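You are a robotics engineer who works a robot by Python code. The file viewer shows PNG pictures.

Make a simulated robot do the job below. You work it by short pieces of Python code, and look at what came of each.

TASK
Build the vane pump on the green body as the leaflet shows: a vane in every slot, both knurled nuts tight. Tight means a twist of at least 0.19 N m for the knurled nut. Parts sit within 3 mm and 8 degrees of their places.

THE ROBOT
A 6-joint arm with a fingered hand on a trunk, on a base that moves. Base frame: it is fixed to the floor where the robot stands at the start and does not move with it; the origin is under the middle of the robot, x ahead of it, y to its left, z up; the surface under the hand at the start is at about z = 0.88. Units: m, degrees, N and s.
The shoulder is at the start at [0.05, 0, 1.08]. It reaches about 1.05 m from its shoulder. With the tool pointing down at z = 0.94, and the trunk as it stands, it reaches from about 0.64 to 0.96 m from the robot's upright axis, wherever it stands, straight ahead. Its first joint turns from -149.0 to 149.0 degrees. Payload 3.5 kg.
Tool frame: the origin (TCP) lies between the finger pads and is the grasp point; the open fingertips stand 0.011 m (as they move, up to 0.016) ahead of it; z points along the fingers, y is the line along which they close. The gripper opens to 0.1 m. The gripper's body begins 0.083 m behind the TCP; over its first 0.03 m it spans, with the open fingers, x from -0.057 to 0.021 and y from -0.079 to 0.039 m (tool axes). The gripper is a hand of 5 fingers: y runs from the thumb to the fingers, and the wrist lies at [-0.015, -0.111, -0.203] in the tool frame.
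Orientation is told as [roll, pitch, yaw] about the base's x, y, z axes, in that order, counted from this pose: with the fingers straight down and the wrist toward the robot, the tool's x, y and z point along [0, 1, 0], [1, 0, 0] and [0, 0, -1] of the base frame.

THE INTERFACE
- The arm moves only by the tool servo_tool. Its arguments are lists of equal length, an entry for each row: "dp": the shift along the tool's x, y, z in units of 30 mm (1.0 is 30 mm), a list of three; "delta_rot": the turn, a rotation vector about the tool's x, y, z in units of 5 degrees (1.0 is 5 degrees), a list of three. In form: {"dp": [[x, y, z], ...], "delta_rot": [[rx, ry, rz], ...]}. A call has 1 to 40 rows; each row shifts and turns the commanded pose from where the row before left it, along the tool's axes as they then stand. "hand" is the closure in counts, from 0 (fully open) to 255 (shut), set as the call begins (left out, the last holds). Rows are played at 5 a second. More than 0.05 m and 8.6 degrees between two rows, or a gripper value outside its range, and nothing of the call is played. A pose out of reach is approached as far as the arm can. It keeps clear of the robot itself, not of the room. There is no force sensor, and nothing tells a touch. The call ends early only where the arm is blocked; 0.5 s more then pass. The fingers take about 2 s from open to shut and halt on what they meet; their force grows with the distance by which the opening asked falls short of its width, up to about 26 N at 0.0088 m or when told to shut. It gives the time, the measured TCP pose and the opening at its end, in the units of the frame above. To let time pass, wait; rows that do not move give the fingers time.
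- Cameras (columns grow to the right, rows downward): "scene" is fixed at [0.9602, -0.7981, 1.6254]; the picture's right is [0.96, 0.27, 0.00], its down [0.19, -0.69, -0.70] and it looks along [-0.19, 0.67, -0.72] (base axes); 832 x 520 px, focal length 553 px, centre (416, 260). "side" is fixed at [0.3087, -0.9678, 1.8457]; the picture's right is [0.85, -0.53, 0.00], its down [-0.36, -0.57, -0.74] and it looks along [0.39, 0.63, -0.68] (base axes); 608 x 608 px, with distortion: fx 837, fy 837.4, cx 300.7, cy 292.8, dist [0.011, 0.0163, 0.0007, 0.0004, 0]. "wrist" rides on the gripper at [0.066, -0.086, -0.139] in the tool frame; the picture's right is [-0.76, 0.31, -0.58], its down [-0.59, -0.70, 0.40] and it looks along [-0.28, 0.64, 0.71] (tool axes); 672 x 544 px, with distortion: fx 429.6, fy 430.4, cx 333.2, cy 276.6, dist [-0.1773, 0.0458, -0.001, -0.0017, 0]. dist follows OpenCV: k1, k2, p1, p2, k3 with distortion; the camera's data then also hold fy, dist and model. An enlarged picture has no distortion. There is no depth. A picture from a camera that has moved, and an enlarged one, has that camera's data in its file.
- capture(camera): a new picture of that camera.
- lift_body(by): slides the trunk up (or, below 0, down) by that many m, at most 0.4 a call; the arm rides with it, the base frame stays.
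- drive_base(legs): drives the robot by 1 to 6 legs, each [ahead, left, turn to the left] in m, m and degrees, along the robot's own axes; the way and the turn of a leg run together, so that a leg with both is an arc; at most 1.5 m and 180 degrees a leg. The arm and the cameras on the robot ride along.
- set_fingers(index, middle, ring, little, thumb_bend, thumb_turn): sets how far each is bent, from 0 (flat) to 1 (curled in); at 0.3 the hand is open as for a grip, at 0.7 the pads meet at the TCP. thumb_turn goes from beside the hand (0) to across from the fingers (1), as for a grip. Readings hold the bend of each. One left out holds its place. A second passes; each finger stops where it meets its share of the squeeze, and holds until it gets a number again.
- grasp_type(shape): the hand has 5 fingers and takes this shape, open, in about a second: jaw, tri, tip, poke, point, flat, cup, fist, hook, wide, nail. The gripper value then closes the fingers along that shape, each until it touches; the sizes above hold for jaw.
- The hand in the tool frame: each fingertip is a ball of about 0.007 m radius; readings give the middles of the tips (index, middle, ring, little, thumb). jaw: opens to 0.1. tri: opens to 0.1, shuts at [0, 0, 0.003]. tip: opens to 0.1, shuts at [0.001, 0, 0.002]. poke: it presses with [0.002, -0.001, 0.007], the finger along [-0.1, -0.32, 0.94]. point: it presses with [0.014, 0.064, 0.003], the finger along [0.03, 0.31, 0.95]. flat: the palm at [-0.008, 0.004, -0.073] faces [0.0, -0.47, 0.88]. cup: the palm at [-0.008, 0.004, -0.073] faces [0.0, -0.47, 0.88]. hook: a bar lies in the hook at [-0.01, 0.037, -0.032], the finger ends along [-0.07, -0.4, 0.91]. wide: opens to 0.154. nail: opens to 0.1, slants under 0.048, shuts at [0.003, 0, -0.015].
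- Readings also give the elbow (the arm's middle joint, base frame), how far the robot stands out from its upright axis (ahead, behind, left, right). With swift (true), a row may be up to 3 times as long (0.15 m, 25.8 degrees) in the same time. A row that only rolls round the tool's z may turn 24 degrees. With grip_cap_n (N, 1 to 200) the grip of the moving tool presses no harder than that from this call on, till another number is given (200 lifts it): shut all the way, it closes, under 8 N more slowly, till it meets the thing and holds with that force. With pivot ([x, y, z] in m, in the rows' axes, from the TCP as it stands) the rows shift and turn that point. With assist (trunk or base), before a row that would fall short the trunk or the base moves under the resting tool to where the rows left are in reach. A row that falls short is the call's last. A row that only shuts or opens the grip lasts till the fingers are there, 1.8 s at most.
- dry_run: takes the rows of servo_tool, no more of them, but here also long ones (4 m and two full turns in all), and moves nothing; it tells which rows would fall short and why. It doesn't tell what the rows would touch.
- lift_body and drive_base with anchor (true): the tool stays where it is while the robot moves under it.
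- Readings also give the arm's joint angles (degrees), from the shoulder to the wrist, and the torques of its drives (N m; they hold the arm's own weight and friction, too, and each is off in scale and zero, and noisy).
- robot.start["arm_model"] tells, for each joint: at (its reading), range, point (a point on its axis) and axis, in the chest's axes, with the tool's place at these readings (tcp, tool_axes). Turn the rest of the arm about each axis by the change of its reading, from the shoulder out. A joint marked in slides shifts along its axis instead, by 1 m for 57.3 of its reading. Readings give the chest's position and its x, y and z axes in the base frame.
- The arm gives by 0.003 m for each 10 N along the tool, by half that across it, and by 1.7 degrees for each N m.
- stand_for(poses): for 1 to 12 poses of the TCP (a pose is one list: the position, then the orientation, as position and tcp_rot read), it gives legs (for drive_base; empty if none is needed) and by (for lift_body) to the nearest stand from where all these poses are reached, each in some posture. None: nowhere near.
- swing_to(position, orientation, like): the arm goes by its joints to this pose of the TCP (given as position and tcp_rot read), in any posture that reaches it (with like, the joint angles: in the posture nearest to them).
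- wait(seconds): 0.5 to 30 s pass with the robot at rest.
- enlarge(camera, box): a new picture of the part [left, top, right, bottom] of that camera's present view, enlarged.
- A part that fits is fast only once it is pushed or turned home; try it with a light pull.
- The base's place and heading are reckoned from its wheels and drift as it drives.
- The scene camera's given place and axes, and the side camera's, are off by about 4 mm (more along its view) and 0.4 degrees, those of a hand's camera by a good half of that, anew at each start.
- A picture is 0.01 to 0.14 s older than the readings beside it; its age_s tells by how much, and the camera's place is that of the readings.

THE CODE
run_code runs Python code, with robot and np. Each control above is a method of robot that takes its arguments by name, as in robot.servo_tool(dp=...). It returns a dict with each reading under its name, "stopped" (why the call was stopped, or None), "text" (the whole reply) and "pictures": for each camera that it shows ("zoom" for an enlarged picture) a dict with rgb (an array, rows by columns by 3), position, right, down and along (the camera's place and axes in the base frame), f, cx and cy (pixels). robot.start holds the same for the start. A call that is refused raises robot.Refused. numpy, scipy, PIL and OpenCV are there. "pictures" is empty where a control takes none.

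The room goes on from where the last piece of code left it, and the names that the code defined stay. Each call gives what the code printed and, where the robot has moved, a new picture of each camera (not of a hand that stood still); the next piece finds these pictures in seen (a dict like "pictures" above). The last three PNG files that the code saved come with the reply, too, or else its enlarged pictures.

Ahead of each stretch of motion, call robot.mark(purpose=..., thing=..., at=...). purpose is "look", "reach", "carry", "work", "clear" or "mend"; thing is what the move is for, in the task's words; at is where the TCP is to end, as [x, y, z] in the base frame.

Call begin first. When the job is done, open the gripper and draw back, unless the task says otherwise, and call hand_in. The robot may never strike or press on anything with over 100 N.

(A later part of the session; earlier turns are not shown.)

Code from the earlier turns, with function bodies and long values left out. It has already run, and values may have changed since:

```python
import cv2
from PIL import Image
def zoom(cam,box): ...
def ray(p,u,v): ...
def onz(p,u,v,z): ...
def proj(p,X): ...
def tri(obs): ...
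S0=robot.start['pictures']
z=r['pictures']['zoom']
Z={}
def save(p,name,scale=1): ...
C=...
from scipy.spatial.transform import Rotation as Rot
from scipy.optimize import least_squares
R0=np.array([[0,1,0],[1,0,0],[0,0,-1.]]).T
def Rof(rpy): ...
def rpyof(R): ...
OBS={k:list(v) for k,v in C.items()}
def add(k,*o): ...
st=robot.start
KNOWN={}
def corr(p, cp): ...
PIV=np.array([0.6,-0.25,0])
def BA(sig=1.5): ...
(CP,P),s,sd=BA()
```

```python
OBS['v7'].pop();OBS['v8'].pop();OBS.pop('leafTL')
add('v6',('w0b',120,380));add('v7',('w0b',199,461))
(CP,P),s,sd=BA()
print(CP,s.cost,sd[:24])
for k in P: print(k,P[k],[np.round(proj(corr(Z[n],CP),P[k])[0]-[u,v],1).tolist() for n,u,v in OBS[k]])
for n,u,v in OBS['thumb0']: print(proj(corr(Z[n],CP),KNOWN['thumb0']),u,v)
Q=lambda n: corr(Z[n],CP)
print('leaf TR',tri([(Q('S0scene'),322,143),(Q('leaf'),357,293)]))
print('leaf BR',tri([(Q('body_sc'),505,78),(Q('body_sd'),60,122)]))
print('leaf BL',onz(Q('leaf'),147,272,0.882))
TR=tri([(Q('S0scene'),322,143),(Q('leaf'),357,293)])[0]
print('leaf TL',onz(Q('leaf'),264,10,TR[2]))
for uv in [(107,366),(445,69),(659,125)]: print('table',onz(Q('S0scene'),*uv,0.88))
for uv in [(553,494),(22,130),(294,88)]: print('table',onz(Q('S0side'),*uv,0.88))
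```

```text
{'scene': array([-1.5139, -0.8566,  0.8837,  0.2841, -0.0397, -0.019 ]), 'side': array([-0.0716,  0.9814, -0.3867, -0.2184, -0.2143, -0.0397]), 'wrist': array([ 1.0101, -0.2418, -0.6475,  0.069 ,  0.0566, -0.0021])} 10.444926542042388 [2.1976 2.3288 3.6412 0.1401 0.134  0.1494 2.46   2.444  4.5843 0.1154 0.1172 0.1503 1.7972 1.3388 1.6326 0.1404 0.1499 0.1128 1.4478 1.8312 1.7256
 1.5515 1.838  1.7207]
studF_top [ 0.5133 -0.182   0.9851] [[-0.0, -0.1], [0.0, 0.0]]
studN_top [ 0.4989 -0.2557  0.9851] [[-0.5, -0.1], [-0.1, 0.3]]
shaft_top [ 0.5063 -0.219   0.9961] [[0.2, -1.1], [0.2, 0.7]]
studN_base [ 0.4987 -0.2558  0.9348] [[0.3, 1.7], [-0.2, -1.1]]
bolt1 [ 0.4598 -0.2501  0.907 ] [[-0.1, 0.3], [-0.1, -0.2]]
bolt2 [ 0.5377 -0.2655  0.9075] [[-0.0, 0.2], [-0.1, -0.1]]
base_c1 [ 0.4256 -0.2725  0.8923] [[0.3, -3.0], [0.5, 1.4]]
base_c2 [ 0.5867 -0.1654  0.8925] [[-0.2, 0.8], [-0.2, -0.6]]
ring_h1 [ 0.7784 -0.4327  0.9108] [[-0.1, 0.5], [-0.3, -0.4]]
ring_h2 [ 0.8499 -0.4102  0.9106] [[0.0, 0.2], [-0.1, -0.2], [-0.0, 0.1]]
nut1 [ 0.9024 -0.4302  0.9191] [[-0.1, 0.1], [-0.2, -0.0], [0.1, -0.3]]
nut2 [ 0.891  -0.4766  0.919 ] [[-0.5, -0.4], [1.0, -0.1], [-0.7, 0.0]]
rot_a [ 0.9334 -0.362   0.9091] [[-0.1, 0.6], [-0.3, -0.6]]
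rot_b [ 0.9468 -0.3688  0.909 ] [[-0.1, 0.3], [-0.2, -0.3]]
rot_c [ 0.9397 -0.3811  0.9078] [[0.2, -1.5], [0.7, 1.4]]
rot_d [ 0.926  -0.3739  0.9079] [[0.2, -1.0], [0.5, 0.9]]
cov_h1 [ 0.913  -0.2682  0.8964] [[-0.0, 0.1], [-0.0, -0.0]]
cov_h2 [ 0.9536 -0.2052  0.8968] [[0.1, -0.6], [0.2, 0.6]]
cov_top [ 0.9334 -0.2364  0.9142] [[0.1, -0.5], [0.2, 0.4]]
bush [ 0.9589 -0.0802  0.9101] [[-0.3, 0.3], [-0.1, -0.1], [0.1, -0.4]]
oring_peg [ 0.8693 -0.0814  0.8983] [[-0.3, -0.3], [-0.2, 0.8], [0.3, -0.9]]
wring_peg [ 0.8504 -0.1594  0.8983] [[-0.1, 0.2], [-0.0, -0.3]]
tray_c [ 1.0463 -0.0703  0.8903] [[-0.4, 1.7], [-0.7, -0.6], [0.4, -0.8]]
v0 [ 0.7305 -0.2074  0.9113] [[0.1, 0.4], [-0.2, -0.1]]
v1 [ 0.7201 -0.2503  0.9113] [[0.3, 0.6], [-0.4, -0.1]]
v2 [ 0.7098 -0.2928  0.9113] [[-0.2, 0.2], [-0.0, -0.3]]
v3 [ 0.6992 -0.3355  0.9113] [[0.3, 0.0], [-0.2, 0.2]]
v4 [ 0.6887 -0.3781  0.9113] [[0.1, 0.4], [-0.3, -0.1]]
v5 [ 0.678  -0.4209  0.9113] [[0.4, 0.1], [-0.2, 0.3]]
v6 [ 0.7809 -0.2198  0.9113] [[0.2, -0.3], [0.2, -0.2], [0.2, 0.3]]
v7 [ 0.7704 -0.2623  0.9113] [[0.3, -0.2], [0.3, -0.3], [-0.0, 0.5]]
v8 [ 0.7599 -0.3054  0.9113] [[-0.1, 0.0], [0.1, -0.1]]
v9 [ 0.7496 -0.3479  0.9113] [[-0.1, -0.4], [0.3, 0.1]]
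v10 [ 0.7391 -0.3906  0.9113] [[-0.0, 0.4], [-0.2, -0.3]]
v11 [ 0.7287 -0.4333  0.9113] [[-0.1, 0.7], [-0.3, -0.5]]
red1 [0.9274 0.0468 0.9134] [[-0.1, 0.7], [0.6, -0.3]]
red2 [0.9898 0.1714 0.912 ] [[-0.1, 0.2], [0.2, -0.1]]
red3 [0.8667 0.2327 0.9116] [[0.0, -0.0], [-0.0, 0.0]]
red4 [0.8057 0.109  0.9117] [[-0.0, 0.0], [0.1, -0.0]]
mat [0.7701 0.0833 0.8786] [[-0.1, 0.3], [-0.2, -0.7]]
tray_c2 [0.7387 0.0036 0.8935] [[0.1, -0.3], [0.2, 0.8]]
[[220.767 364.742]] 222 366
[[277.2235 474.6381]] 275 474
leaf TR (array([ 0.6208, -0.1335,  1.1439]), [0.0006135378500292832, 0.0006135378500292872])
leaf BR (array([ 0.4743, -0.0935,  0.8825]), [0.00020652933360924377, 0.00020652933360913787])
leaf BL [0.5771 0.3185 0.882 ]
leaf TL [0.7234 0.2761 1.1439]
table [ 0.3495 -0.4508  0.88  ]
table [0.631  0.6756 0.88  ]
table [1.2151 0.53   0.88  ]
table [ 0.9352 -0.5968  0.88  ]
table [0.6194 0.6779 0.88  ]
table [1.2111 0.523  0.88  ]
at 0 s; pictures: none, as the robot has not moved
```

```python
AM=st['arm_model']
def fk(q):
    T=np.eye(4);Ts=[]
    for i in range(7):
        a=np.array(AM['axis'][i]);p=np.array(AM['point'][i]);d=q[i]-AM['at'][i];M=np.eye(4)
        if np.linalg.norm(a)>0:
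            a=a/np.linalg.norm(a)
            if AM['slides'][i]: M[:3,3]=a*d/57.3
            else:
                Rr=Rot.from_rotvec(a*np.radians(d)).as_matrix();M[:3,:3]=Rr;M[:3,3]=p-Rr@p
        T=T@M
    return T[:3,:3]@np.array(AM['tcp'])+T[:3,3],T[:3,:3]@np.array(AM['tool_axes']).T
def ik(pos,R,chest,head,q0=None):
    Rz=Rot.from_euler('z',head,degrees=True).as_matrix()
    p=Rz.T@(np.array(pos)-chest);Rt=Rz.T@R
    q0=np.array(AM['at'] if q0 is None else q0,float);idx=[0,1,3,4,5,6]
    def f(x):
        q=q0.copy();q[idx]=x;a,b=fk(q)
        return np.r_[(a-p)*10,Rot.from_matrix(b@Rt.T).as_rotvec()]
    s=least_squares(f,q0[idx]);q=q0.copy();q[idx]=s.x
    ok=all(AM['range'][i][0]<=q[i]<=AM['range'][i][1] for i in idx) and s.cost<1e-6
    return q,ok
PUMP=np.array([0.5061,-0.2189])
def test(base,head,cz):
    ch=np.array([*base,cz])
    L=[('pump%d'%t,[*PUMP,0.975],t) for t in range(-45,151,15)]+[('ring',[0.814,-0.4215,0.90],-10),('rotor',[0.9365,-0.3715,0.90],15),('cover',[0.933,-0.2365,0.908],25),('nut1',[0.9024,-0.43,0.912],15),('nut2',[0.891,-0.4766,0.912],15),('or',[0.8693,-0.0814,0.897],35),('wr',[0.8504,-0.1594,0.897],30),('bush',[0.9589,-0.08,0.905],30)]+[('v%d'%i,P['v%d'%i],76) for i in (0,5,6,11)]
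    q=None
    for n,p,t in L:
        q,ok=ik(p,Rof([0,0,t]),ch,head,None if not n.startswith('pump') or q is None else q);print(n,np.round(q,1),ok)
test([0.10,-0.72],40,1.15)
```

```text
pump-45 [ -22.6   92.5    0.     7.3  -36.  -102.6  102.7] True
pump-30 [-22.7  92.7   0.    5.6 -37.1 -93.8  90.5] True
pump-15 [-22.1  92.8   0.    4.  -36.1 -84.6  77.9] True
pump0 [-20.6  93.    0.    2.5 -32.8 -75.3  64. ] True
pump15 [-18.2  93.1   0.    1.3 -26.7 -66.8  48.1] True
pump30 [-15.2  93.2   0.    0.6 -17.2 -60.1  29.4] True
pump45 [-11.8  93.2   0.    0.3  -4.9 -56.5   8.1] True
pump60 [ -8.4  93.2   0.    0.6   8.3 -57.1 -13.8] True
pump75 [ -5.4  93.1   0.    1.4  19.7 -61.4 -34.2] True
pump90 [ -3.2  93.    0.    2.6  28.2 -68.3 -51.6] True
pump105 [ -1.7  92.8   0.    4.1  33.5 -76.7 -66.5] True
pump120 [ -1.1  92.7   0.    5.7  36.3 -85.5 -79.4] True
pump135 [ -1.3  92.5   0.    7.4  37.  -94.3 -91.4] True
pump150 [  -2.2   92.4    0.     9.    35.9 -102.6 -102.9] True
ring [ 14.2  85.6   0.    8.5 -24.9 -56.8  44.1] True
rotor [ 18.5  86.3   0.   15.4  -5.2 -49.7   8.6] True
cover [ 10.8  87.1   0.   18.5  -3.4 -50.3   5.5] True
nut1 [ 21.9  87.1   0.   12.4  -2.5 -50.1   4. ] True
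nut2 [ 25.4  87.    0.   11.    0.3 -50.   -0.5] True
or [  0.7  86.5   0.   20.6  -3.5 -49.7   5.7] False
wr [  3.5  86.2   0.   17.   -5.2 -49.6   8.5] True
bush [  3.6  87.3   0.   24.7  -5.1 -50.6   8.3] False
v0 [  7.5  87.    0.   12.   28.1 -61.4 -51.4] True
v5 [ 23.5  86.2   0.    4.1  33.7 -69.1 -67. ] True
v6 [ 10.4  87.1   0.   14.1  29.3 -63.  -54.3] True
v11 [ 26.   86.5   0.    6.7  34.2 -70.7 -69. ] True
at 0 s; pictures: none, as the robot has not moved
```

```python
poses=[[*PUMP,0.975,0,0,t] for t in (-15,15,45,75,105,135)]+[[0.9365,-0.3715,0.90,0,0,15],[0.933,-0.2365,0.908,0,0,25],[0.891,-0.4766,0.912,0,0,15],[0.678,-0.4209,0.91,0,0,76],[0.7809,-0.2198,0.91,0,0,76]]
r=robot.stand_for(poses=[[float(a) for a in p] for p in poses]);print(r['text'])
r=robot.stand_for(poses=[[float(a) for a in p] for p in poses[:6]+poses[-2:]]);print(r['text'])
r=robot.stand_for(poses=[[float(a) for a in p] for p in poses+[[0.9589,-0.08,0.905,0,0,30]]]);print(r['text'])
zz=zoom('scene',[0,200,330,520])
```

```text
legs: None
by: None
legs: [[0.075, -0.675, 0.0]]
by: 0.1
legs: None
by: None
at 0 s; pictures: scene, wrist, side, 027_zoom.png
```

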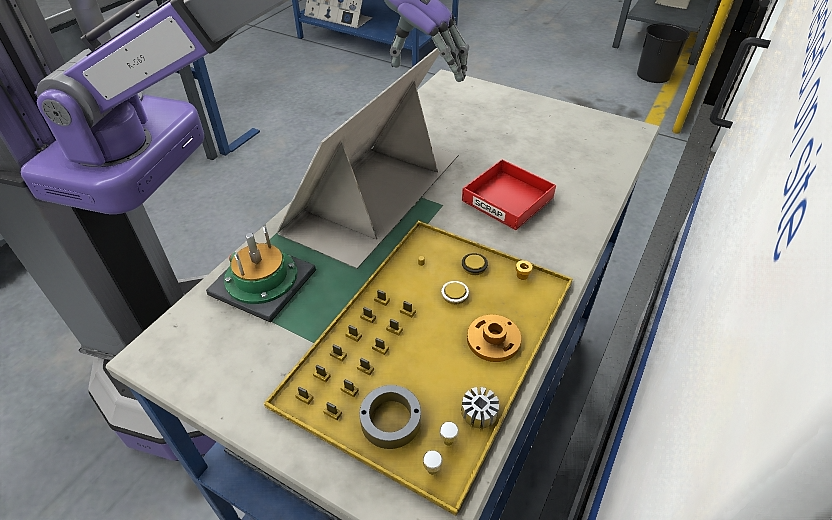

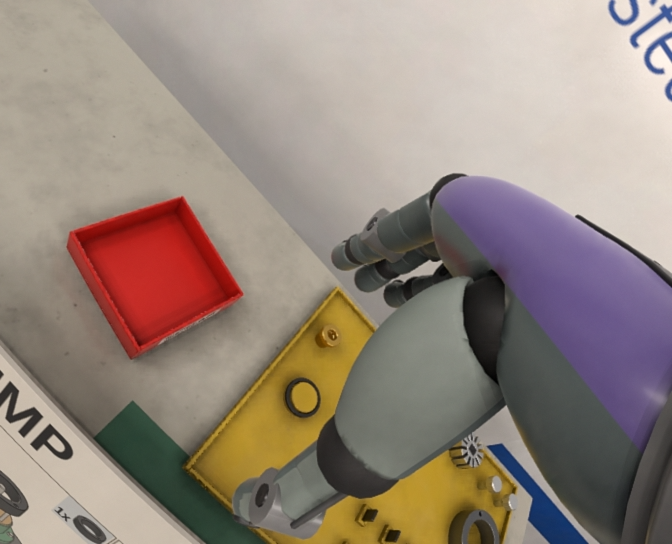

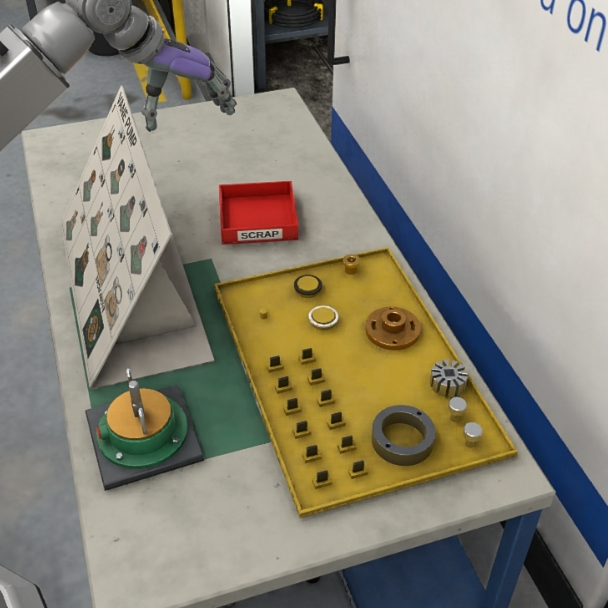

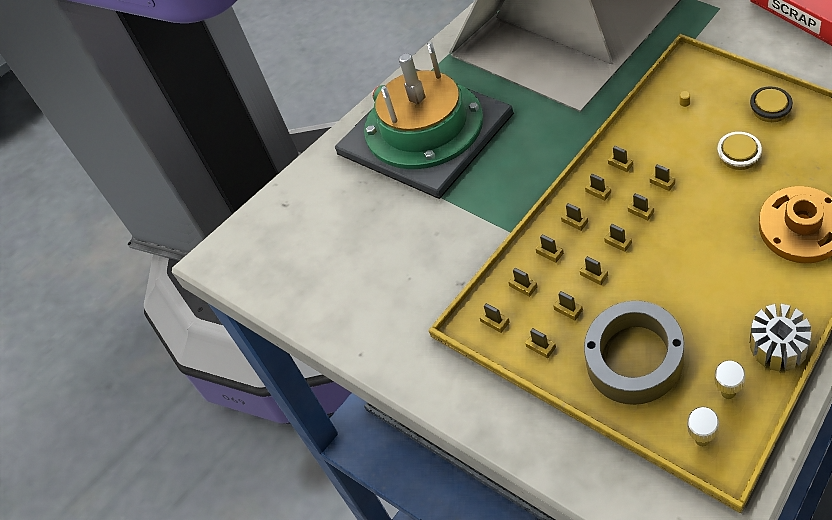

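```python
LOG=[]
def show(r,full=False):
    print('t',r['time_s'],'pos',r['position'],'rot',r['tcp_rot'],'w',r['grip_width'],'stopped',r['stopped'])
    if full: print(r['text'])
robot.mark(purpose='reach',thing='cam ring',at=[0.814,-0.4215,0.90])
r=robot.lift_body(by=0.09);show(r)
r=robot.drive_base(legs=[[0.0,-0.55,0],[0.09,-0.135,0]]);show(r,True)
```

```text
t 1.6 pos [0.7416, 0.0538, 1.2857] rot [-0.1, 0.1, 0.0] w 0.0999 stopped None
t 6.1 pos [0.8294, -0.6386, 1.2862] rot [0.0, 0.1, -1.1] w 0.0999 stopped None
time_s: 6.1
position: [0.8294, -0.6386, 1.2862]
tcp_rot: [0.0, 0.1, -1.1]
grip_width: 0.0999
shape: jaw
bend: [0.3, 0.3, 0.3, 0.3, 0.3, 0.98]
fingertips: [[0.0063, 0.0551, -0.0004], [-0.0109, 0.0571, 0.0046], [-0.0279, 0.0567, 0.0004], [-0.0434, 0.053, -0.0207], [0.0001, -0.0574, 0.0028]]
joint angles: [-3.8, 118.8, 0.0, 10.5, -2.3, -81.9, 3.3]
joint torques: [-0.86, 17.1, -1.33, 12.26, 0.04, 0.89, 0.09]
elbow: [0.6311, -0.6541, 1.44]
trunk travel left (down, up): [-0.666, 0.044]
robot x, y, heading: [0.0867, -0.678, -1.0]
stands out: [0.813, 0.348, 0.31, 0.31]
chest position: [0.0883, -0.6783, 1.1709]
chest axes: [[0.9998, -0.0191, -0.001], [0.0191, 0.9998, -0.0006], [0.001, 0.0006, 1.0]]
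at 6 s; pictures: scene, wrist, side
```

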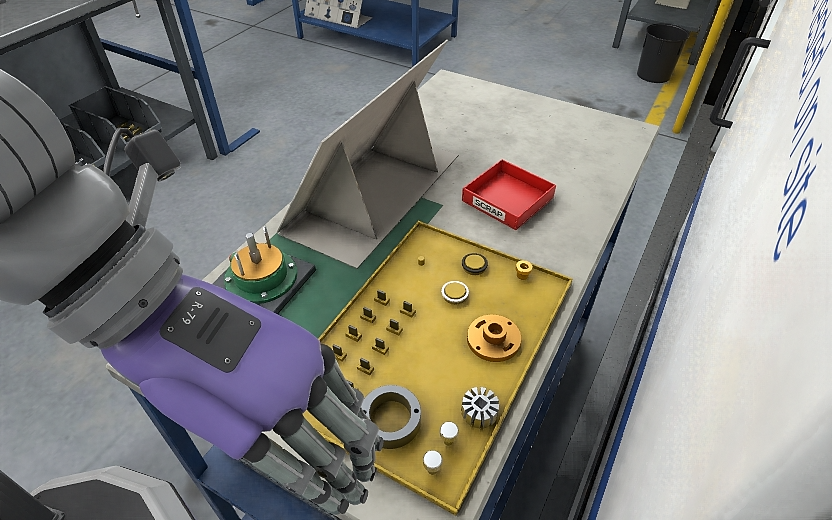

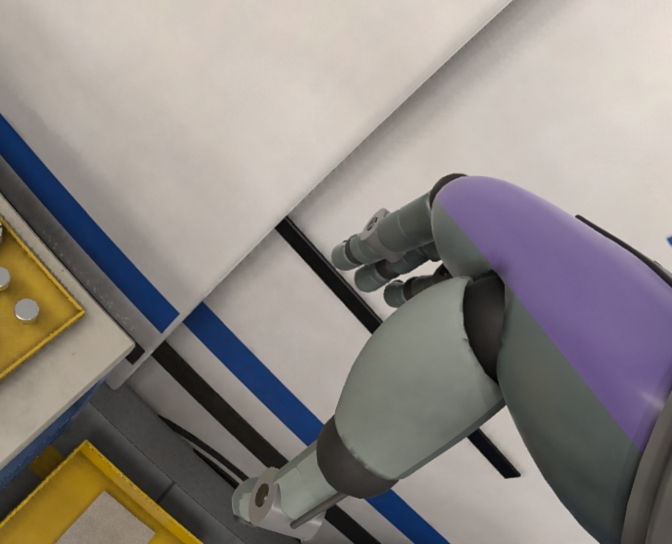

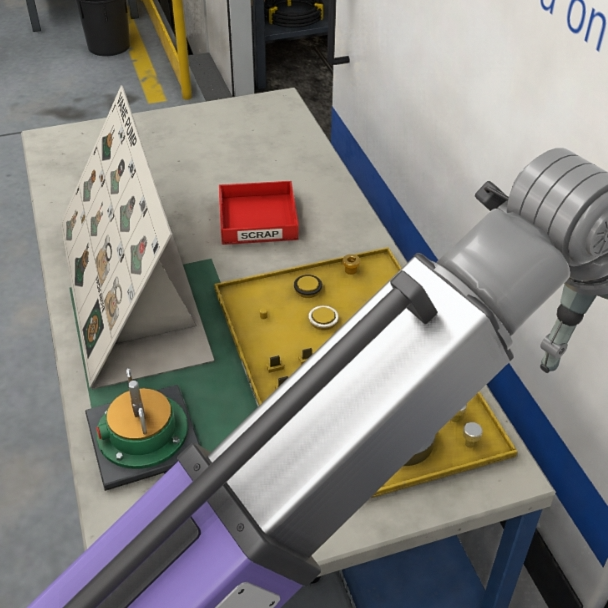

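```python
from scipy.spatial.transform import Slerp
from scipy.interpolate import PchipInterpolator
LAST=r
CMD=[np.array(r['position']),Rof(r['tcp_rot'])]
def pose(r=None):
    r=r or LAST
    return np.array(r['position']),Rof(r['tcp_rot'])
def rows_from(p,R,seq):
    dp=[];dr=[]
    for p2,R2 in seq:
        dp.append((R.T@(p2-p)/0.03).tolist());dr.append((np.degrees(Rot.from_matrix(R.T@R2).as_rotvec())/5).tolist())
        p,R=p2,R2
    return dp,dr
def path(p,R,wps,v=0.035,w=7.5,ease=True,nmin=1):
    # wps: list of (pos,R); smooth monotone curve through them; v m/row, w deg/row
    Ps=np.array([p]+[np.array(a,float) for a,_ in wps]);Rs=Rot.from_matrix(np.array([R]+[b for _,b in wps]))
    d=[max(np.linalg.norm(Ps[i+1]-Ps[i])/v,np.degrees((Rs[i].inv()*Rs[i+1]).magnitude())/w,1e-3) for i in range(len(wps))]
    t=np.r_[0,np.cumsum(d)];f=PchipInterpolator(t,Ps) if len(wps)>1 else (lambda s:Ps[0]+np.outer(s,Ps[1]-Ps[0])/t[-1]);sl=Slerp(t,Rs)
    ss=np.linspace(0,t[-1],400);pp=f(ss);rr=sl(np.clip(ss,0,t[-1]))
    c=np.maximum(np.linalg.norm(np.diff(pp,axis=0),axis=1)/v,np.degrees((rr[:-1].inv()*rr[1:]).magnitude())/w)+1e-9
    c=np.r_[0,np.cumsum(c)];L=c[-1]
    n=max(nmin,int(np.ceil(L+(1.5 if ease and L>1.5 else 0))))
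    wt=np.ones(n)
    if ease and n>=4: wt[0]=.5;wt[-1]=.3;wt[-2]=.7
    u=np.cumsum(wt)/wt.sum()*L;s2=np.clip(np.interp(u,c,ss),0,t[-1]);s2[-1]=t[-1]
    return list(zip(f(s2),sl(s2).as_matrix()))
def play(seq,dry=False,quiet=False,**kw):
    global LAST,CMD
    for i in range(0,len(seq),40):
        part=seq[i:i+40];dp,dr=rows_from(CMD[0],CMD[1],part)
        if dry:
            print(robot.dry_run(dp=dp,delta_rot=dr)['text']);return
        r=robot.servo_tool(dp=dp,delta_rot=dr,**kw);LAST=r;CMD=[np.array(part[-1][0]),part[-1][1]]
        p,R=pose();LOG.append((CMD[0].copy(),CMD[1].copy(),{k:v for k,v in r.items() if k!='pictures'}))
        if not quiet: print('t %.1f'%r['time_s'],'pos',p,'rot',r['tcp_rot'],'err mm',np.round((p-CMD[0])*1e3,1),'deg',np.round(np.degrees(Rot.from_matrix(R@CMD[1].T).as_rotvec()),2),'w',r['grip_width'],'stop',r['stopped'])
        if r['stopped']: print(r['text']);break
    return r
def go(wps,v=0.035,w=7.5,dry=False,nmin=1,ease=True,**kw):
    wps=[(np.array(a,float),(Rof([0,0,b]) if np.isscalar(b) else b)) for a,b in wps]
    return play(path(CMD[0],CMD[1],wps,v,w,ease,nmin),dry=dry,**kw)
wp=[([0.80,-0.44,1.06],-40)]
go(wp,dry=True)
r=go(wp);print(r['text']);print(r['pictures'].keys())
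```

```text
every row is in reach
fingertips at the last pose, as now bent (base frame): [[0.845, -0.472, 1.061], [0.836, -0.486, 1.057], [0.825, -0.499, 1.061], [0.812, -0.508, 1.082], [0.755, -0.404, 1.058]]
t 9.3 pos [ 0.7987 -0.4401  1.0598] rot [0.0, -0.2, -39.8] err mm [-1.3 -0.1 -0.2] deg [-0.13 -0.15  0.2 ] w 0.0999 stop None
time_s: 9.3
position: [0.7987, -0.4401, 1.0598]
tcp_rot: [0.0, -0.2, -39.8]
grip_width: 0.0999
shape: jaw
bend: [0.3, 0.3, 0.3, 0.3, 0.3, 0.98]
fingertips: [[0.0063, 0.0551, -0.0004], [-0.0109, 0.0571, 0.0046], [-0.0279, 0.0567, 0.0004], [-0.0434, 0.053, -0.0207], [0.0001, -0.0574, 0.0028]]
joint angles: [-28.8, 98.2, 0.0, 9.5, -34.2, -83.4, 67.0]
joint torques: [0.0, 18.6, -1.38, 3.74, -0.68, 0.31, -0.02]
elbow: [0.6137, -0.4276, 1.2531]
joints allow a turn about the tool's z of: [50.0, -120.0]
trunk travel left (down, up): [-0.666, 0.044]
robot x, y, heading: [0.0866, -0.6778, -1.0]
stands out: [0.765, 0.348, 0.387, 0.31]
chest position: [0.087, -0.677, 1.1711]
chest axes: [[0.9998, -0.0189, -0.0008], [0.0189, 0.9998, -0.0013], [0.0008, 0.0013, 1.0]]
dict_keys([])
at 9 s; pictures: scene, wrist, side
```

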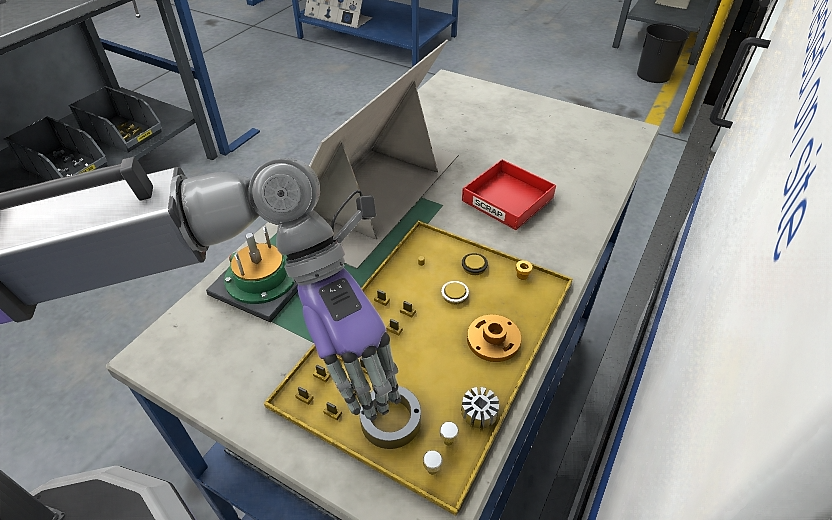

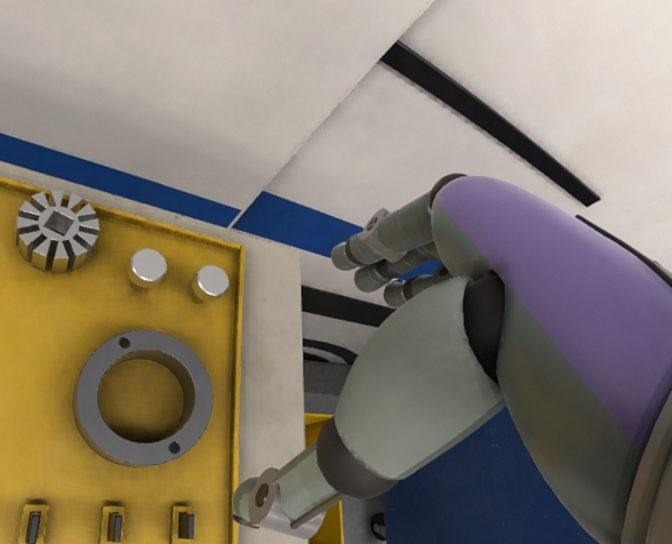

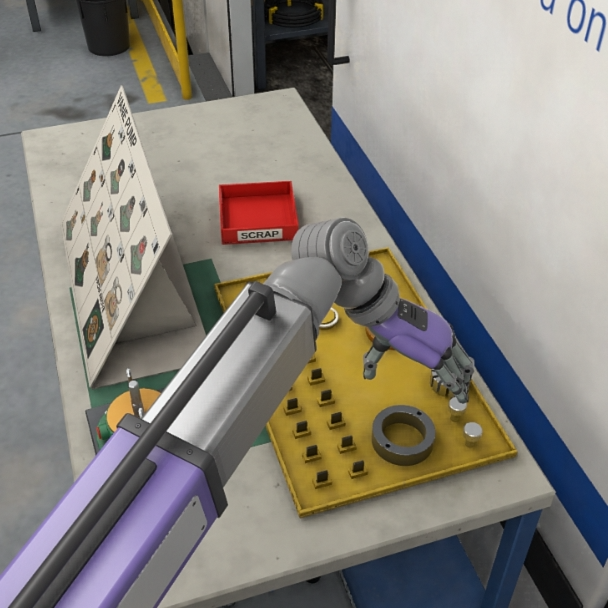

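```python
STAND=1
def snap(name,cam,box=None):
    p=zoom(cam,[int(round(b)) for b in box]) if box is not None else robot.capture(camera=cam)['pictures'][cam]
    p=dict(p,cam=cam,stand=STAND,tcp=pose(),cmd=(CMD[0].copy(),CMD[1].copy()),shot=len(LOG),tips=LAST.get('fingertips'));Z[name]=p;return p
snap('w1a','wrist',[60,320,250,474]);snap('w1b','wrist',[5,160,240,350]);snap('w1c','wrist',[10,400,210,544])
print(Z['w1a']['position'],Z['w1a']['f'])
```

```text
[ 0.7751 -0.3338  1.1973] 1300.7
at 9 s; pictures: 035_zoom.png, 036_zoom.png, 037_zoom.png
```

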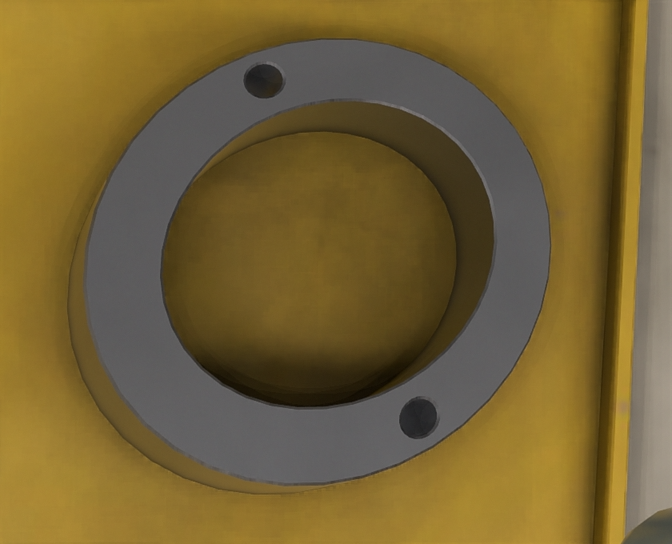

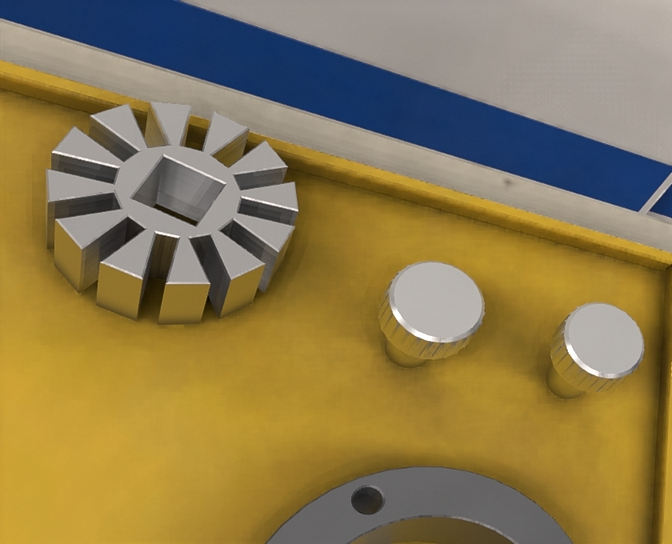

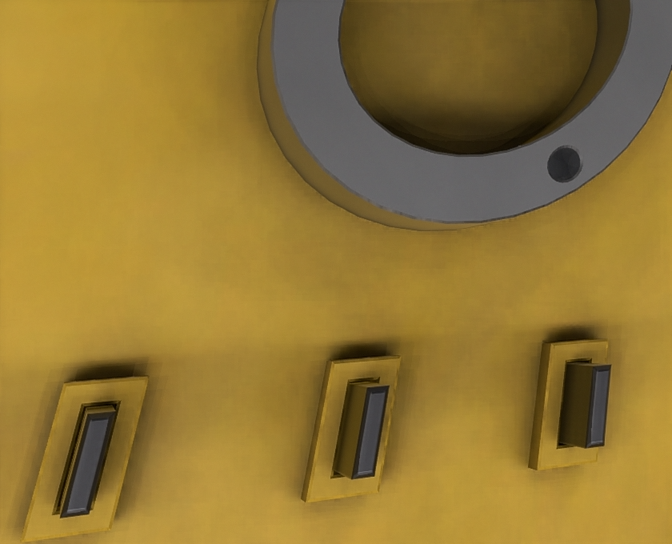

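```python
add('ring_h2',('w1a',264.5,80),('w1b',367.5,499.5));add('ring_h1',('w1a',419,417.5),('w1c',564,163.5))
add('nut1',('w1b',437,298));add('nut2',('w1b',604,337))
add('rot_a',('w1b',131,200));add('rot_b',('w1b',164,155));add('rot_c',('w1b',227,181));add('rot_d',('w1b',196,226))
add('v9',('w1c',88,464));add('v10',('w1c',371.5,432));add('v11',('w1c',599,405.5))
for k in Z:
    if Z[k]['cam']=='wrist' and Z[k]['stand']==0: Z[k]['shot']=-1;Z[k]['tcp']=(np.array(st['position']),Rof(st['tcp_rot']))
def RV(v): return Rot.from_rotvec(np.radians(v)).as_matrix()
def o2w(p,R=None,stand=None,cp=None):
    cp=cp or CP;stand=STAND if stand is None else stand
    s=cp.get('st%d'%stand,np.zeros(3));Rz=RV([0,0,s[2]])
    pw=Rz@(np.array(p)-PIV)+PIV+np.array([s[0],s[1],0])*1e-3
    return pw if R is None else (pw,Rz@R)
def w2o(p,R=None,stand=None):
    stand=STAND if stand is None else stand
    s=CP.get('st%d'%stand,np.zeros(3));Rz=RV([0,0,s[2]])
    po=Rz.T@(np.array(p)-PIV-np.array([s[0],s[1],0])*1e-3)+PIV
    return po if R is None else (po,Rz.T@R)
def corr(p,cp,useshot=True):
    q=dict(p);c=cp[p['cam']]
    Rm=np.stack([p['right'],p['down'],p['along']],1)
    U,_,Vt=np.linalg.svd(Rm);Rm=U@Vt
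    pos=np.array(p['position'])+Rm@c[:3]*1e-3
    Rm=Rm@RV(c[3:])
    if p['cam']=='wrist':
        e=cp.get('sh%d'%p['shot']) if useshot else None
        if e is not None:
            t=p['tcp'][0];Re=RV(e[3:]);pos=Re@(pos-t)+t+e[:3]*1e-3;Rm=Re@Rm
        pos,Rm=o2w(pos,Rm,p['stand'],cp)
    q['position']=pos;q['right'],q['down'],q['along']=Rm.T
    return q
EXTRA=[]
def BA(sig=1.2):
    names=[k for k in OBS if k not in KNOWN]
    used=sorted({n for k in OBS for n,_,_ in OBS[k]})
    blocks=[('scene',np.array([3,3,6,.3,.3,.3])),('side',np.array([3,3,6,.3,.3,.3])),('wrist',.55*np.array([3,3,6,.3,.3,.3]))]
    blocks+=[('st%d'%s,np.array([30,30,2.])) for s in sorted({Z[n]['stand'] for n in used if Z[n]['cam']=='wrist'}) if s>0]
    blocks+=[('sh%d'%s,np.array([.6,.6,.6,.12,.12,.12])) for s in sorted({Z[n]['shot'] for n in used if Z[n]['cam']=='wrist'})]
    nb=sum(len(b[1]) for b in blocks)
    X0=np.array([P[k] if k in P else tri([(corr(Z[n],CP),u,v) for n,u,v in OBS[k]])[0] for k in names])
    x0=np.concatenate([CP.get(k,np.zeros(len(s))) for k,s in blocks]+[X0.ravel()*1e3])
    byimg={n:[(k,u,v) for k in OBS for m,u,v in OBS[k] if m==n] for n in used}
    def unpack(x):
        cp={};i=0
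        for k,s in blocks: cp[k]=x[i:i+len(s)];i+=len(s)
        return cp,dict(zip(names,x[nb:].reshape(-1,3)*1e-3))
    def res(x):
        cp,Pp=unpack(x);Pp.update(KNOWN);r=[]
        for n in used:
            o=byimg[n];w=np.array([sig*(2.5 if k in KNOWN else 1) for k,_,_ in o])[:,None]
            r.append(((proj(corr(Z[n],cp),[Pp[k] for k,_,_ in o])-[[u,v] for _,u,v in o])/w).ravel())
        r+=[cp[k]/s for k,s in blocks]
        vz=np.array([Pp['v%d'%i][2] for i in range(12)]);r.append((vz-vz.mean())/2e-4)
        r.append((Pp['studN_top']-Pp['studN_base'])[:2]/4e-4)
        r.append([(Pp[a][2]-Pp[b][2])/2e-4 for a,b in [('oring_peg','wring_peg'),('studN_top','studF_top'),('ring_h1','ring_h2'),('nut1','nut2'),('cov_h1','cov_h2'),('bolt1','bolt2')]])
        for f in EXTRA: r.append(f(cp,Pp))
        return np.concatenate(r)
    s=least_squares(res,x0,loss='soft_l1')
    cov=np.linalg.inv(s.jac.T@s.jac)
    return unpack(s.x),s,np.sqrt(np.diag(cov))
def report(keys=None):
    for k in CP: print(k,np.round(CP[k],2))
    for k in keys or P: print(k,P[k],[np.round(proj(corr(Z[n],CP),P[k])[0]-[u,v],1).tolist() for n,u,v in OBS[k]])
(CP,P),s,sd=BA();print(s.cost,sd[:21]);report()
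```

```text
25.043820743560996 [2.0598 2.1852 3.6034 0.1291 0.1233 0.1437 2.5501 2.1895 4.561  0.1061 0.1163 0.1402 1.8775 1.3439 1.3262 0.141  0.142  0.1216 1.8787 2.1677 0.2139]
scene [-0.62 -1.12  1.32  0.28 -0.09 -0.02]
side [-1.26 -0.35 -0.49 -0.25 -0.14 -0.11]
wrist [ 1.18  0.61  0.91  0.05  0.1  -0.02]
st1 [ -2.67 -11.18   0.05]
sh-1 [ 0.   -0.15  0.36 -0.   -0.08  0.01]
sh1 [-0.   -0.   -0.32  0.    0.03  0.  ]
studF_top [ 0.5136 -0.1823  0.9857] [[-0.0, -0.1], [0.0, 0.0]]
studN_top [ 0.4993 -0.2559  0.9857] [[-0.5, -0.2], [0.1, 0.3]]
shaft_top [ 0.5067 -0.2192  0.9966] [[0.2, -1.3], [0.2, 0.7]]
studN_base [ 0.4991 -0.256   0.9354] [[0.3, 1.8], [-0.3, -1.0]]
bolt1 [ 0.4602 -0.2507  0.9079] [[-0.5, 0.3], [0.1, -0.4]]
bolt2 [ 0.5381 -0.2657  0.9079] [[0.3, 0.4], [-0.3, 0.0]]
base_c1 [ 0.426  -0.2728  0.893 ] [[0.2, -2.9], [0.5, 1.2]]
base_c2 [ 0.5871 -0.1659  0.8933] [[-0.2, 0.9], [-0.3, -0.7]]
ring_h1 [ 0.7787 -0.4325  0.9113] [[-0.1, -0.0], [-1.6, -0.1], [-0.1, -0.5], [0.5, -0.1]]
ring_h2 [ 0.8502 -0.4102  0.9113] [[0.4, 0.0], [-0.9, 0.1], [-0.6, 0.2], [0.0, -0.3], [0.5, 0.1]]
nut1 [ 0.9029 -0.4302  0.9201] [[0.9, -0.0], [-0.4, -0.2], [0.1, -0.8], [0.7, 1.6]]
nut2 [ 0.8914 -0.4766  0.9201] [[0.1, -0.4], [0.9, -0.2], [-0.3, -0.2], [0.3, 1.1]]
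rot_a [ 0.9333 -0.3626  0.9105] [[-0.9, 0.8], [-0.6, 0.1], [-0.2, -1.3]]
rot_b [ 0.9467 -0.3697  0.9109] [[-0.6, 0.3], [0.4, -0.3], [-0.3, -0.1]]
rot_c [ 0.9399 -0.3832  0.9115] [[-0.0, -0.6], [5.1, -0.0], [-0.2, 0.9]]
rot_d [ 0.9261 -0.3759  0.9113] [[-0.5, -0.2], [4.3, -0.1], [-0.4, 0.4]]
cov_h1 [ 0.913 -0.269  0.898] [[-0.1, -0.1], [0.2, -0.1]]
cov_h2 [ 0.9537 -0.2058  0.898 ] [[0.3, -0.7], [0.1, 0.9]]
cov_top [ 0.9335 -0.2371  0.9156] [[0.1, -0.7], [0.2, 0.6]]
bush [ 0.9588 -0.0811  0.9113] [[-0.2, 0.2], [-0.3, 0.1], [0.3, -0.6]]
oring_peg [ 0.8694 -0.0822  0.8994] [[-0.1, -0.4], [-0.2, 0.9], [0.3, -0.8]]
wring_peg [ 0.8505 -0.1601  0.8994] [[-0.1, 0.1], [-0.0, -0.1]]
tray_c [ 1.046  -0.0712  0.8917] [[-0.2, 1.4], [-1.1, -0.3], [0.6, -1.0]]
v0 [ 0.7308 -0.2079  0.9123] [[0.1, 0.3], [-0.2, -0.1]]
v1 [ 0.7204 -0.2507  0.9123] [[0.3, 0.5], [-0.4, -0.0]]
v2 [ 0.7101 -0.2932  0.9122] [[-0.3, 0.2], [0.0, -0.3]]
v3 [ 0.6996 -0.3358  0.9123] [[0.3, -0.0], [-0.1, 0.2]]
v4 [ 0.6891 -0.3784  0.9123] [[0.0, 0.4], [-0.2, -0.2]]
v5 [ 0.6784 -0.4211  0.9123] [[0.3, 0.0], [-0.2, 0.2]]
v6 [ 0.7813 -0.2202  0.9122] [[0.5, -0.5], [0.3, -0.4], [0.2, 0.7]]
v7 [ 0.7708 -0.2626  0.9122] [[0.6, -0.3], [0.4, -0.4], [0.0, 1.0]]
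v8 [ 0.7603 -0.3058  0.9123] [[-0.1, -0.0], [0.1, -0.1]]
v9 [ 0.7499 -0.3483  0.9123] [[-0.3, -0.1], [0.5, 0.5], [-0.2, -0.0]]
v10 [ 0.7394 -0.3909  0.9123] [[-0.4, 0.5], [-0.3, 0.1], [-0.3, -0.2]]
v11 [ 0.7291 -0.4334  0.9123] [[-0.2, 0.5], [-0.6, -0.5], [0.1, -0.2]]
red1 [0.9272 0.0455 0.9145] [[-0.1, 0.7], [0.5, -0.2]]
red2 [0.9894 0.1697 0.9133] [[-0.0, 0.1], [0.0, -0.0]]
red3 [0.8666 0.2305 0.913 ] [[0.0, -0.1], [-0.2, 0.1]]
red4 [0.8059 0.1074 0.913 ] [[-0.0, 0.1], [0.2, -0.1]]
mat [0.7702 0.082  0.8797] [[-0.1, 0.3], [-0.2, -0.7]]
tray_c2 [0.7389 0.0026 0.8945] [[0.1, -0.3], [0.2, 0.8]]
at 9 s; pictures: none, as the robot has not moved
```

```python
OBS['rot_c']=[o for o in OBS['rot_c'] if o[0]!='ring_sd'];OBS['rot_d']=[o for o in OBS['rot_d'] if o[0]!='ring_sd']
from scipy.ndimage import map_coordinates,gaussian_filter
def circ(c,r,R=np.eye(3),a0=0,a1=360,n=60,r2=None):
    a=np.radians(np.linspace(a0,a1,n));r2=r if r2 is None else r2
    return np.array(c)+np.stack([r*np.cos(a),r2*np.sin(a),0*a],1)@R.T
def seg(a,b,n=10,m=0.0):
    t=np.linspace(m,1-m,n)[:,None];return np.array(a)*(1-t)+np.array(b)*t
def normals(uv):
    t=np.gradient(uv,axis=0);t/=np.linalg.norm(t,axis=1,keepdims=True)+1e-12
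    return np.stack([t[:,1],-t[:,0]],1)
_blur={}
def findedge(name,uv,nn,search,thr=4):
    key=(name,id(Z[name]['rgb']))
    if key not in _blur: _blur[key]=np.stack([gaussian_filter(Z[name]['rgb'][...,c].astype(float),0.8) for c in range(3)])
    im=_blur[key];s=np.arange(-search-1,search+1.01,0.25)
    pts=uv[:,None,:]+s[None,:,None]*nn[:,None,:]-0.5*PXOFF
    v=np.stack([map_coordinates(im[c],[pts[...,1],pts[...,0]],order=1,mode='nearest') for c in range(3)],-1)
    g=np.linalg.norm(v[:,8:]-v[:,:-8],axis=-1)/2;ss=s[4:-4]
    gw=g*np.exp(-0.5*(ss/(search*1.0))**2)
    i=gw.argmax(1);gm=g[np.arange(len(i)),i]
    off=np.zeros(len(i))
    for k in range(len(i)):
        lo,hi=max(0,i[k]-5),min(len(ss),i[k]+6);w=np.clip(g[k,lo:hi]-0.6*gm[k],0,None)+1e-9;off[k]=(w*ss[lo:hi]).sum()/w.sum()
    H,W=im.shape[1:]
    ok=(gm>thr)&(i>0)&(i<len(ss)-1)&(uv[:,0]>3)&(uv[:,0]<W-3)&(uv[:,1]>3)&(uv[:,1]<H-3)
    m=Z[name].get('mask')
    if m is not None: ok&=~m[np.clip(uv[:,1].astype(int),0,H-1),np.clip(uv[:,0].astype(int),0,W-1)]
    return uv+off[:,None]*nn,ok
PXOFF=0
def edgefit(model,x0,sig=None,searches=(8,5,3,2.5),cams=None,verbose=True,xp=None):
    x=np.array(x0,float);xp=x.copy() if xp is None else np.array(xp,float);cams=cams or {}
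    cam=lambda n: cams[n] if n in cams else cams.setdefault(n,corr(Z[n],CP))
    for sr in searches:
        M=[]
        for n,pts in model(x):
            uv=proj(cam(n),pts);nn=normals(uv);e,ok=findedge(n,uv,nn,sr);M.append((e,nn,ok))
        def res(x):
            r=[(((proj(cam(n),pts)-e)*nn).sum(1))[ok] for (n,pts),(e,nn,ok) in zip(model(x),M)]
            r=np.concatenate(r);r=np.sign(r)*np.sqrt(np.log1p((r/0.8)**2))*0.8
            return r if sig is None else np.r_[r,(x-xp)/np.array(sig)]
        s=least_squares(res,x);x=s.x
    if verbose:
        rr=np.concatenate([(((proj(cam(n),pts)-e)*nn).sum(1))[ok] for (n,pts),(e,nn,ok) in zip(model(x),M)])
        print('fit',np.round(x,2),'n',len(rr),'of',sum(len(m[2]) for m in M),'medabs %.2f'%np.median(abs(rr)),'sd',np.round(np.sqrt(np.diag(np.linalg.pinv(s.jac.T@s.jac))),2))
    return x
def overlay(curves,fn='ov.png',cams=None,names=None,scale=1.5,crop=None):
    cams=cams or {};ims=[]
    for n in names or list(dict.fromkeys(c[0] for c in curves)):
        im=cv2.resize(Z[n]['rgb'],None,fx=scale,fy=scale,interpolation=cv2.INTER_CUBIC);p=cams.get(n) or corr(Z[n],CP)
        for c in curves:
            if c[0]==n:
                uv=(proj(p,c[1])+0.5*(1-PXOFF))*scale-0.5;col=c[2] if len(c)>2 else (255,0,0)
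                for u in uv:
                    if abs(u).max()<5000: cv2.circle(im,(int(round(u[0]*8)),int(round(u[1]*8))),8,col,-1,cv2.LINE_AA,3)
        ims.append(im)
    H=max(i.shape[0] for i in ims)
    Image.fromarray(np.concatenate([np.pad(i,((0,H-i.shape[0]),(0,0),(0,0))) for i in ims],1)).save(fn)
def ringm(x):
    c=x[:3]*1e-3;R=RV([0,0,x[3]]);o=[]
    for n in ['w1a','ring_sc','ring_sd']:
        o+=[(n,circ(c,x[4]*1e-3,R,n=90)),(n,circ(c,x[5]*1e-3,R,r2=x[6]*1e-3,n=70))]
        for sg in(1,-1): o.append((n,circ(c+R@[sg*x[7]*1e-3,0,0],x[8]*1e-3,R,n=20)))
    o.append(('ring_sc',circ(c-[0,0,x[9]*1e-3],x[4]*1e-3,a0=-130,a1=-10,n=30)));o.append(('ring_sd',circ(c-[0,0,x[9]*1e-3],x[4]*1e-3,a0=-190,a1=-70,n=30)))
    return o
xr=edgefit(ringm,[814.45,-421.35,911.3,17.3,43.7,30,32,37.45,3.6,25]);overlay(ringm(xr),'ov1.png',scale=1)
def bodym(x):
    c=x[:3]*1e-3;R=RV([0,0,x[3]]);o=[]
    for n in ['body_sc','body_sd2']:
        o+=[(n,circ(c,x[4]*1e-3,R,n=120))]
        for off,rad,z0,z1 in [(R@[x[5]*1e-3,0,0],x[6],3,38),(R@[-x[5]*1e-3,0,0],x[6],3,38),(np.zeros(3),x[7],28,56)]:
            d=Z[n]['position']-c-off;t=np.array([-d[1],d[0],0]);t/=np.linalg.norm(t)
            for sg in(1,-1): o.append((n,seg(c+off+sg*t*rad*1e-3+[0,0,z0*1e-3],c+off+sg*t*rad*1e-3+[0,0,z1*1e-3],15)))
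        o.append((n,circ(c+[0,0,x[8]*1e-3],x[9]*1e-3,n=30)))
    return o
xb=edgefit(bodym,[506.5,-219.1,935.4,79,44,37.5,2.8,7,61.2,5.5],searches=(5,3,2.5));overlay(bodym(xb),'ov2.png',scale=1.3)
```

```text
fit [ 814.44 -421.3   910.88   17.34   43.77   30.17   31.78   37.43    3.68   25.16] n 658 of 660 medabs 0.66 sd [0.02 0.02 0.05 0.07 0.02 0.04 0.04 0.04 0.03 0.14]
fit [ 506.3  -219.28  936.08   79.14   43.83   37.51    2.86    6.74   60.93    5.24] n 449 of 480 medabs 0.26 sd [0.02 0.04 0.06 0.05 0.02 0.06 0.03 0.04 0.09 0.05]
at 9 s; pictures: ov2.png
```

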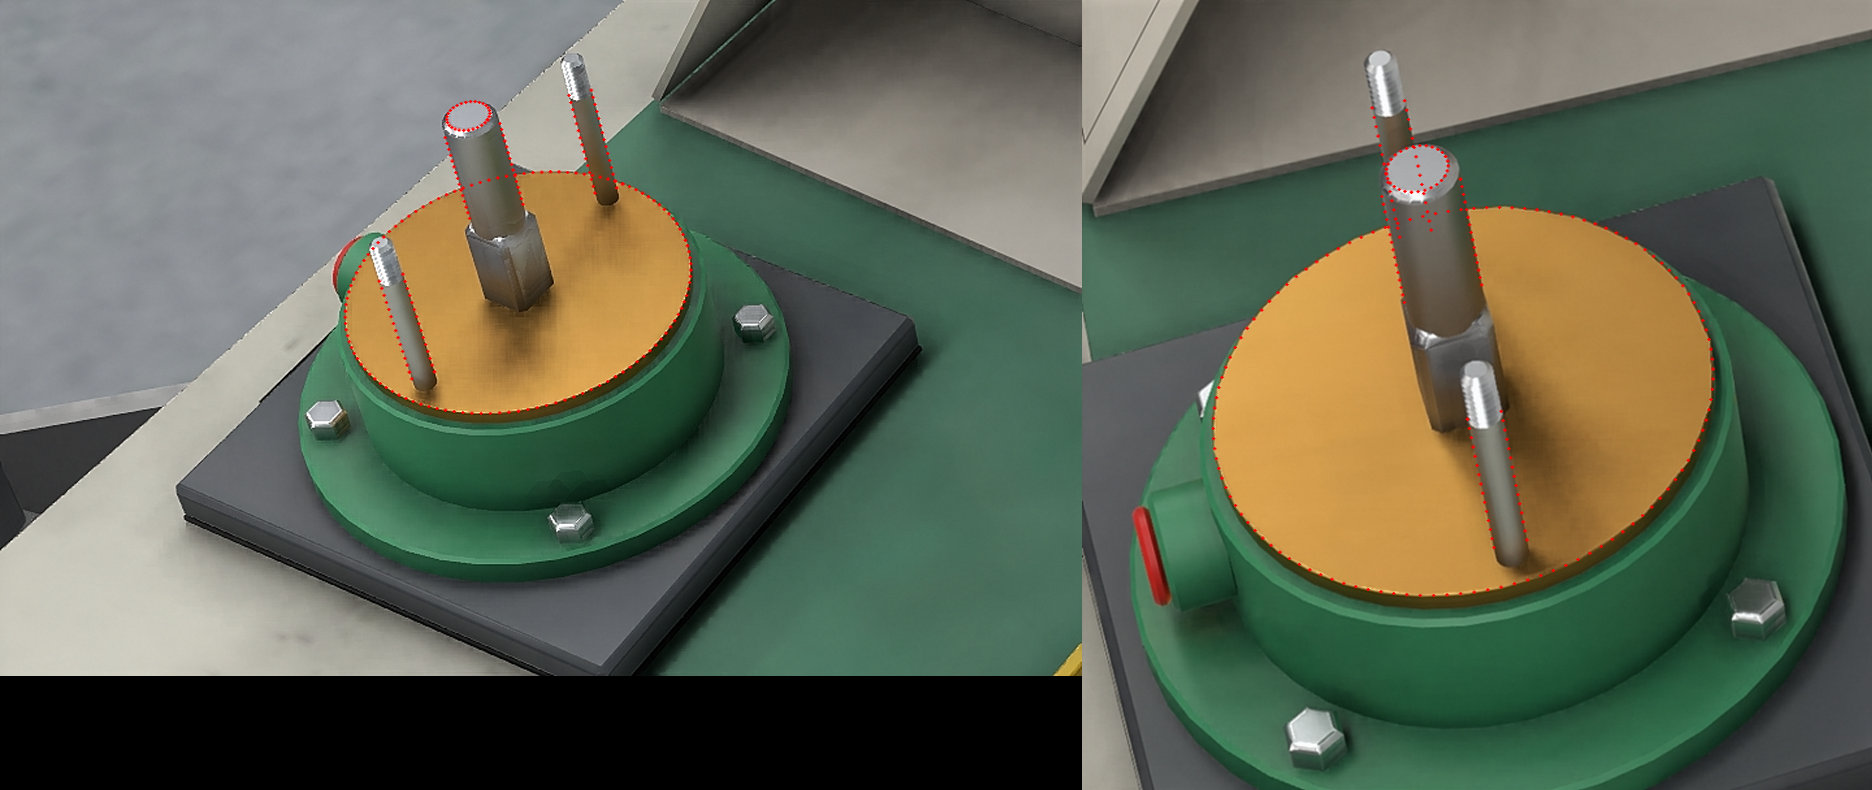

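```python
PXOFF=1
xr=edgefit(ringm,xr,searches=(3,2.5));xb=edgefit(bodym,xb,searches=(3,2.5))
r=robot.grasp_type(shape='tri');LAST=r;print(r['bend'],r['fingertips'],r['grip_width'])
def gw(wps,**kw):
    # waypoints in the world (fixed camera) frame
    return go([w2o(a,Rof([0,0,b]) if np.isscalar(b) else b) for a,b in wps],**kw)
Rg=Rof([0,0,-55]);c=xr[:3]*1e-3
tg=c-Rg@np.array([-0.0015,0,0])
r=gw([([tg[0],tg[1],0.96],Rg),([tg[0],tg[1],0.925],Rg)])
snap('w2','wrist');
```

```text
fit [ 814.54 -421.4   910.72   17.47   43.67   30.1    31.82   37.43    3.66   25.34] n 657 of 660 medabs 0.63 sd [0.02 0.02 0.05 0.07 0.02 0.04 0.04 0.05 0.03 0.14]
fit [ 506.4  -219.23  935.81   79.15   43.83   37.52    2.87    6.74   60.96    5.24] n 450 of 480 medabs 0.26 sd [0.02 0.04 0.06 0.05 0.02 0.06 0.03 0.04 0.09 0.05]
[0.31, 0.3, 0.92, 0.9, 0.29, 0.98] [[0.0088, 0.0552, -0.0008], [-0.009, 0.0567, 0.004], [-0.025, -0.0162, -0.0381], [-0.0363, -0.0132, -0.0395], [0.0001, -0.0574, 0.0028]] 0.1
t 11.9 pos [ 0.8184 -0.4093  0.9271] rot [-0.1, -0.2, -55.0] err mm [0.1 0.3 2.1] deg [-0.22 -0.03  0.05] w 0.1 stop None
at 12 s; pictures: scene, wrist, side
```

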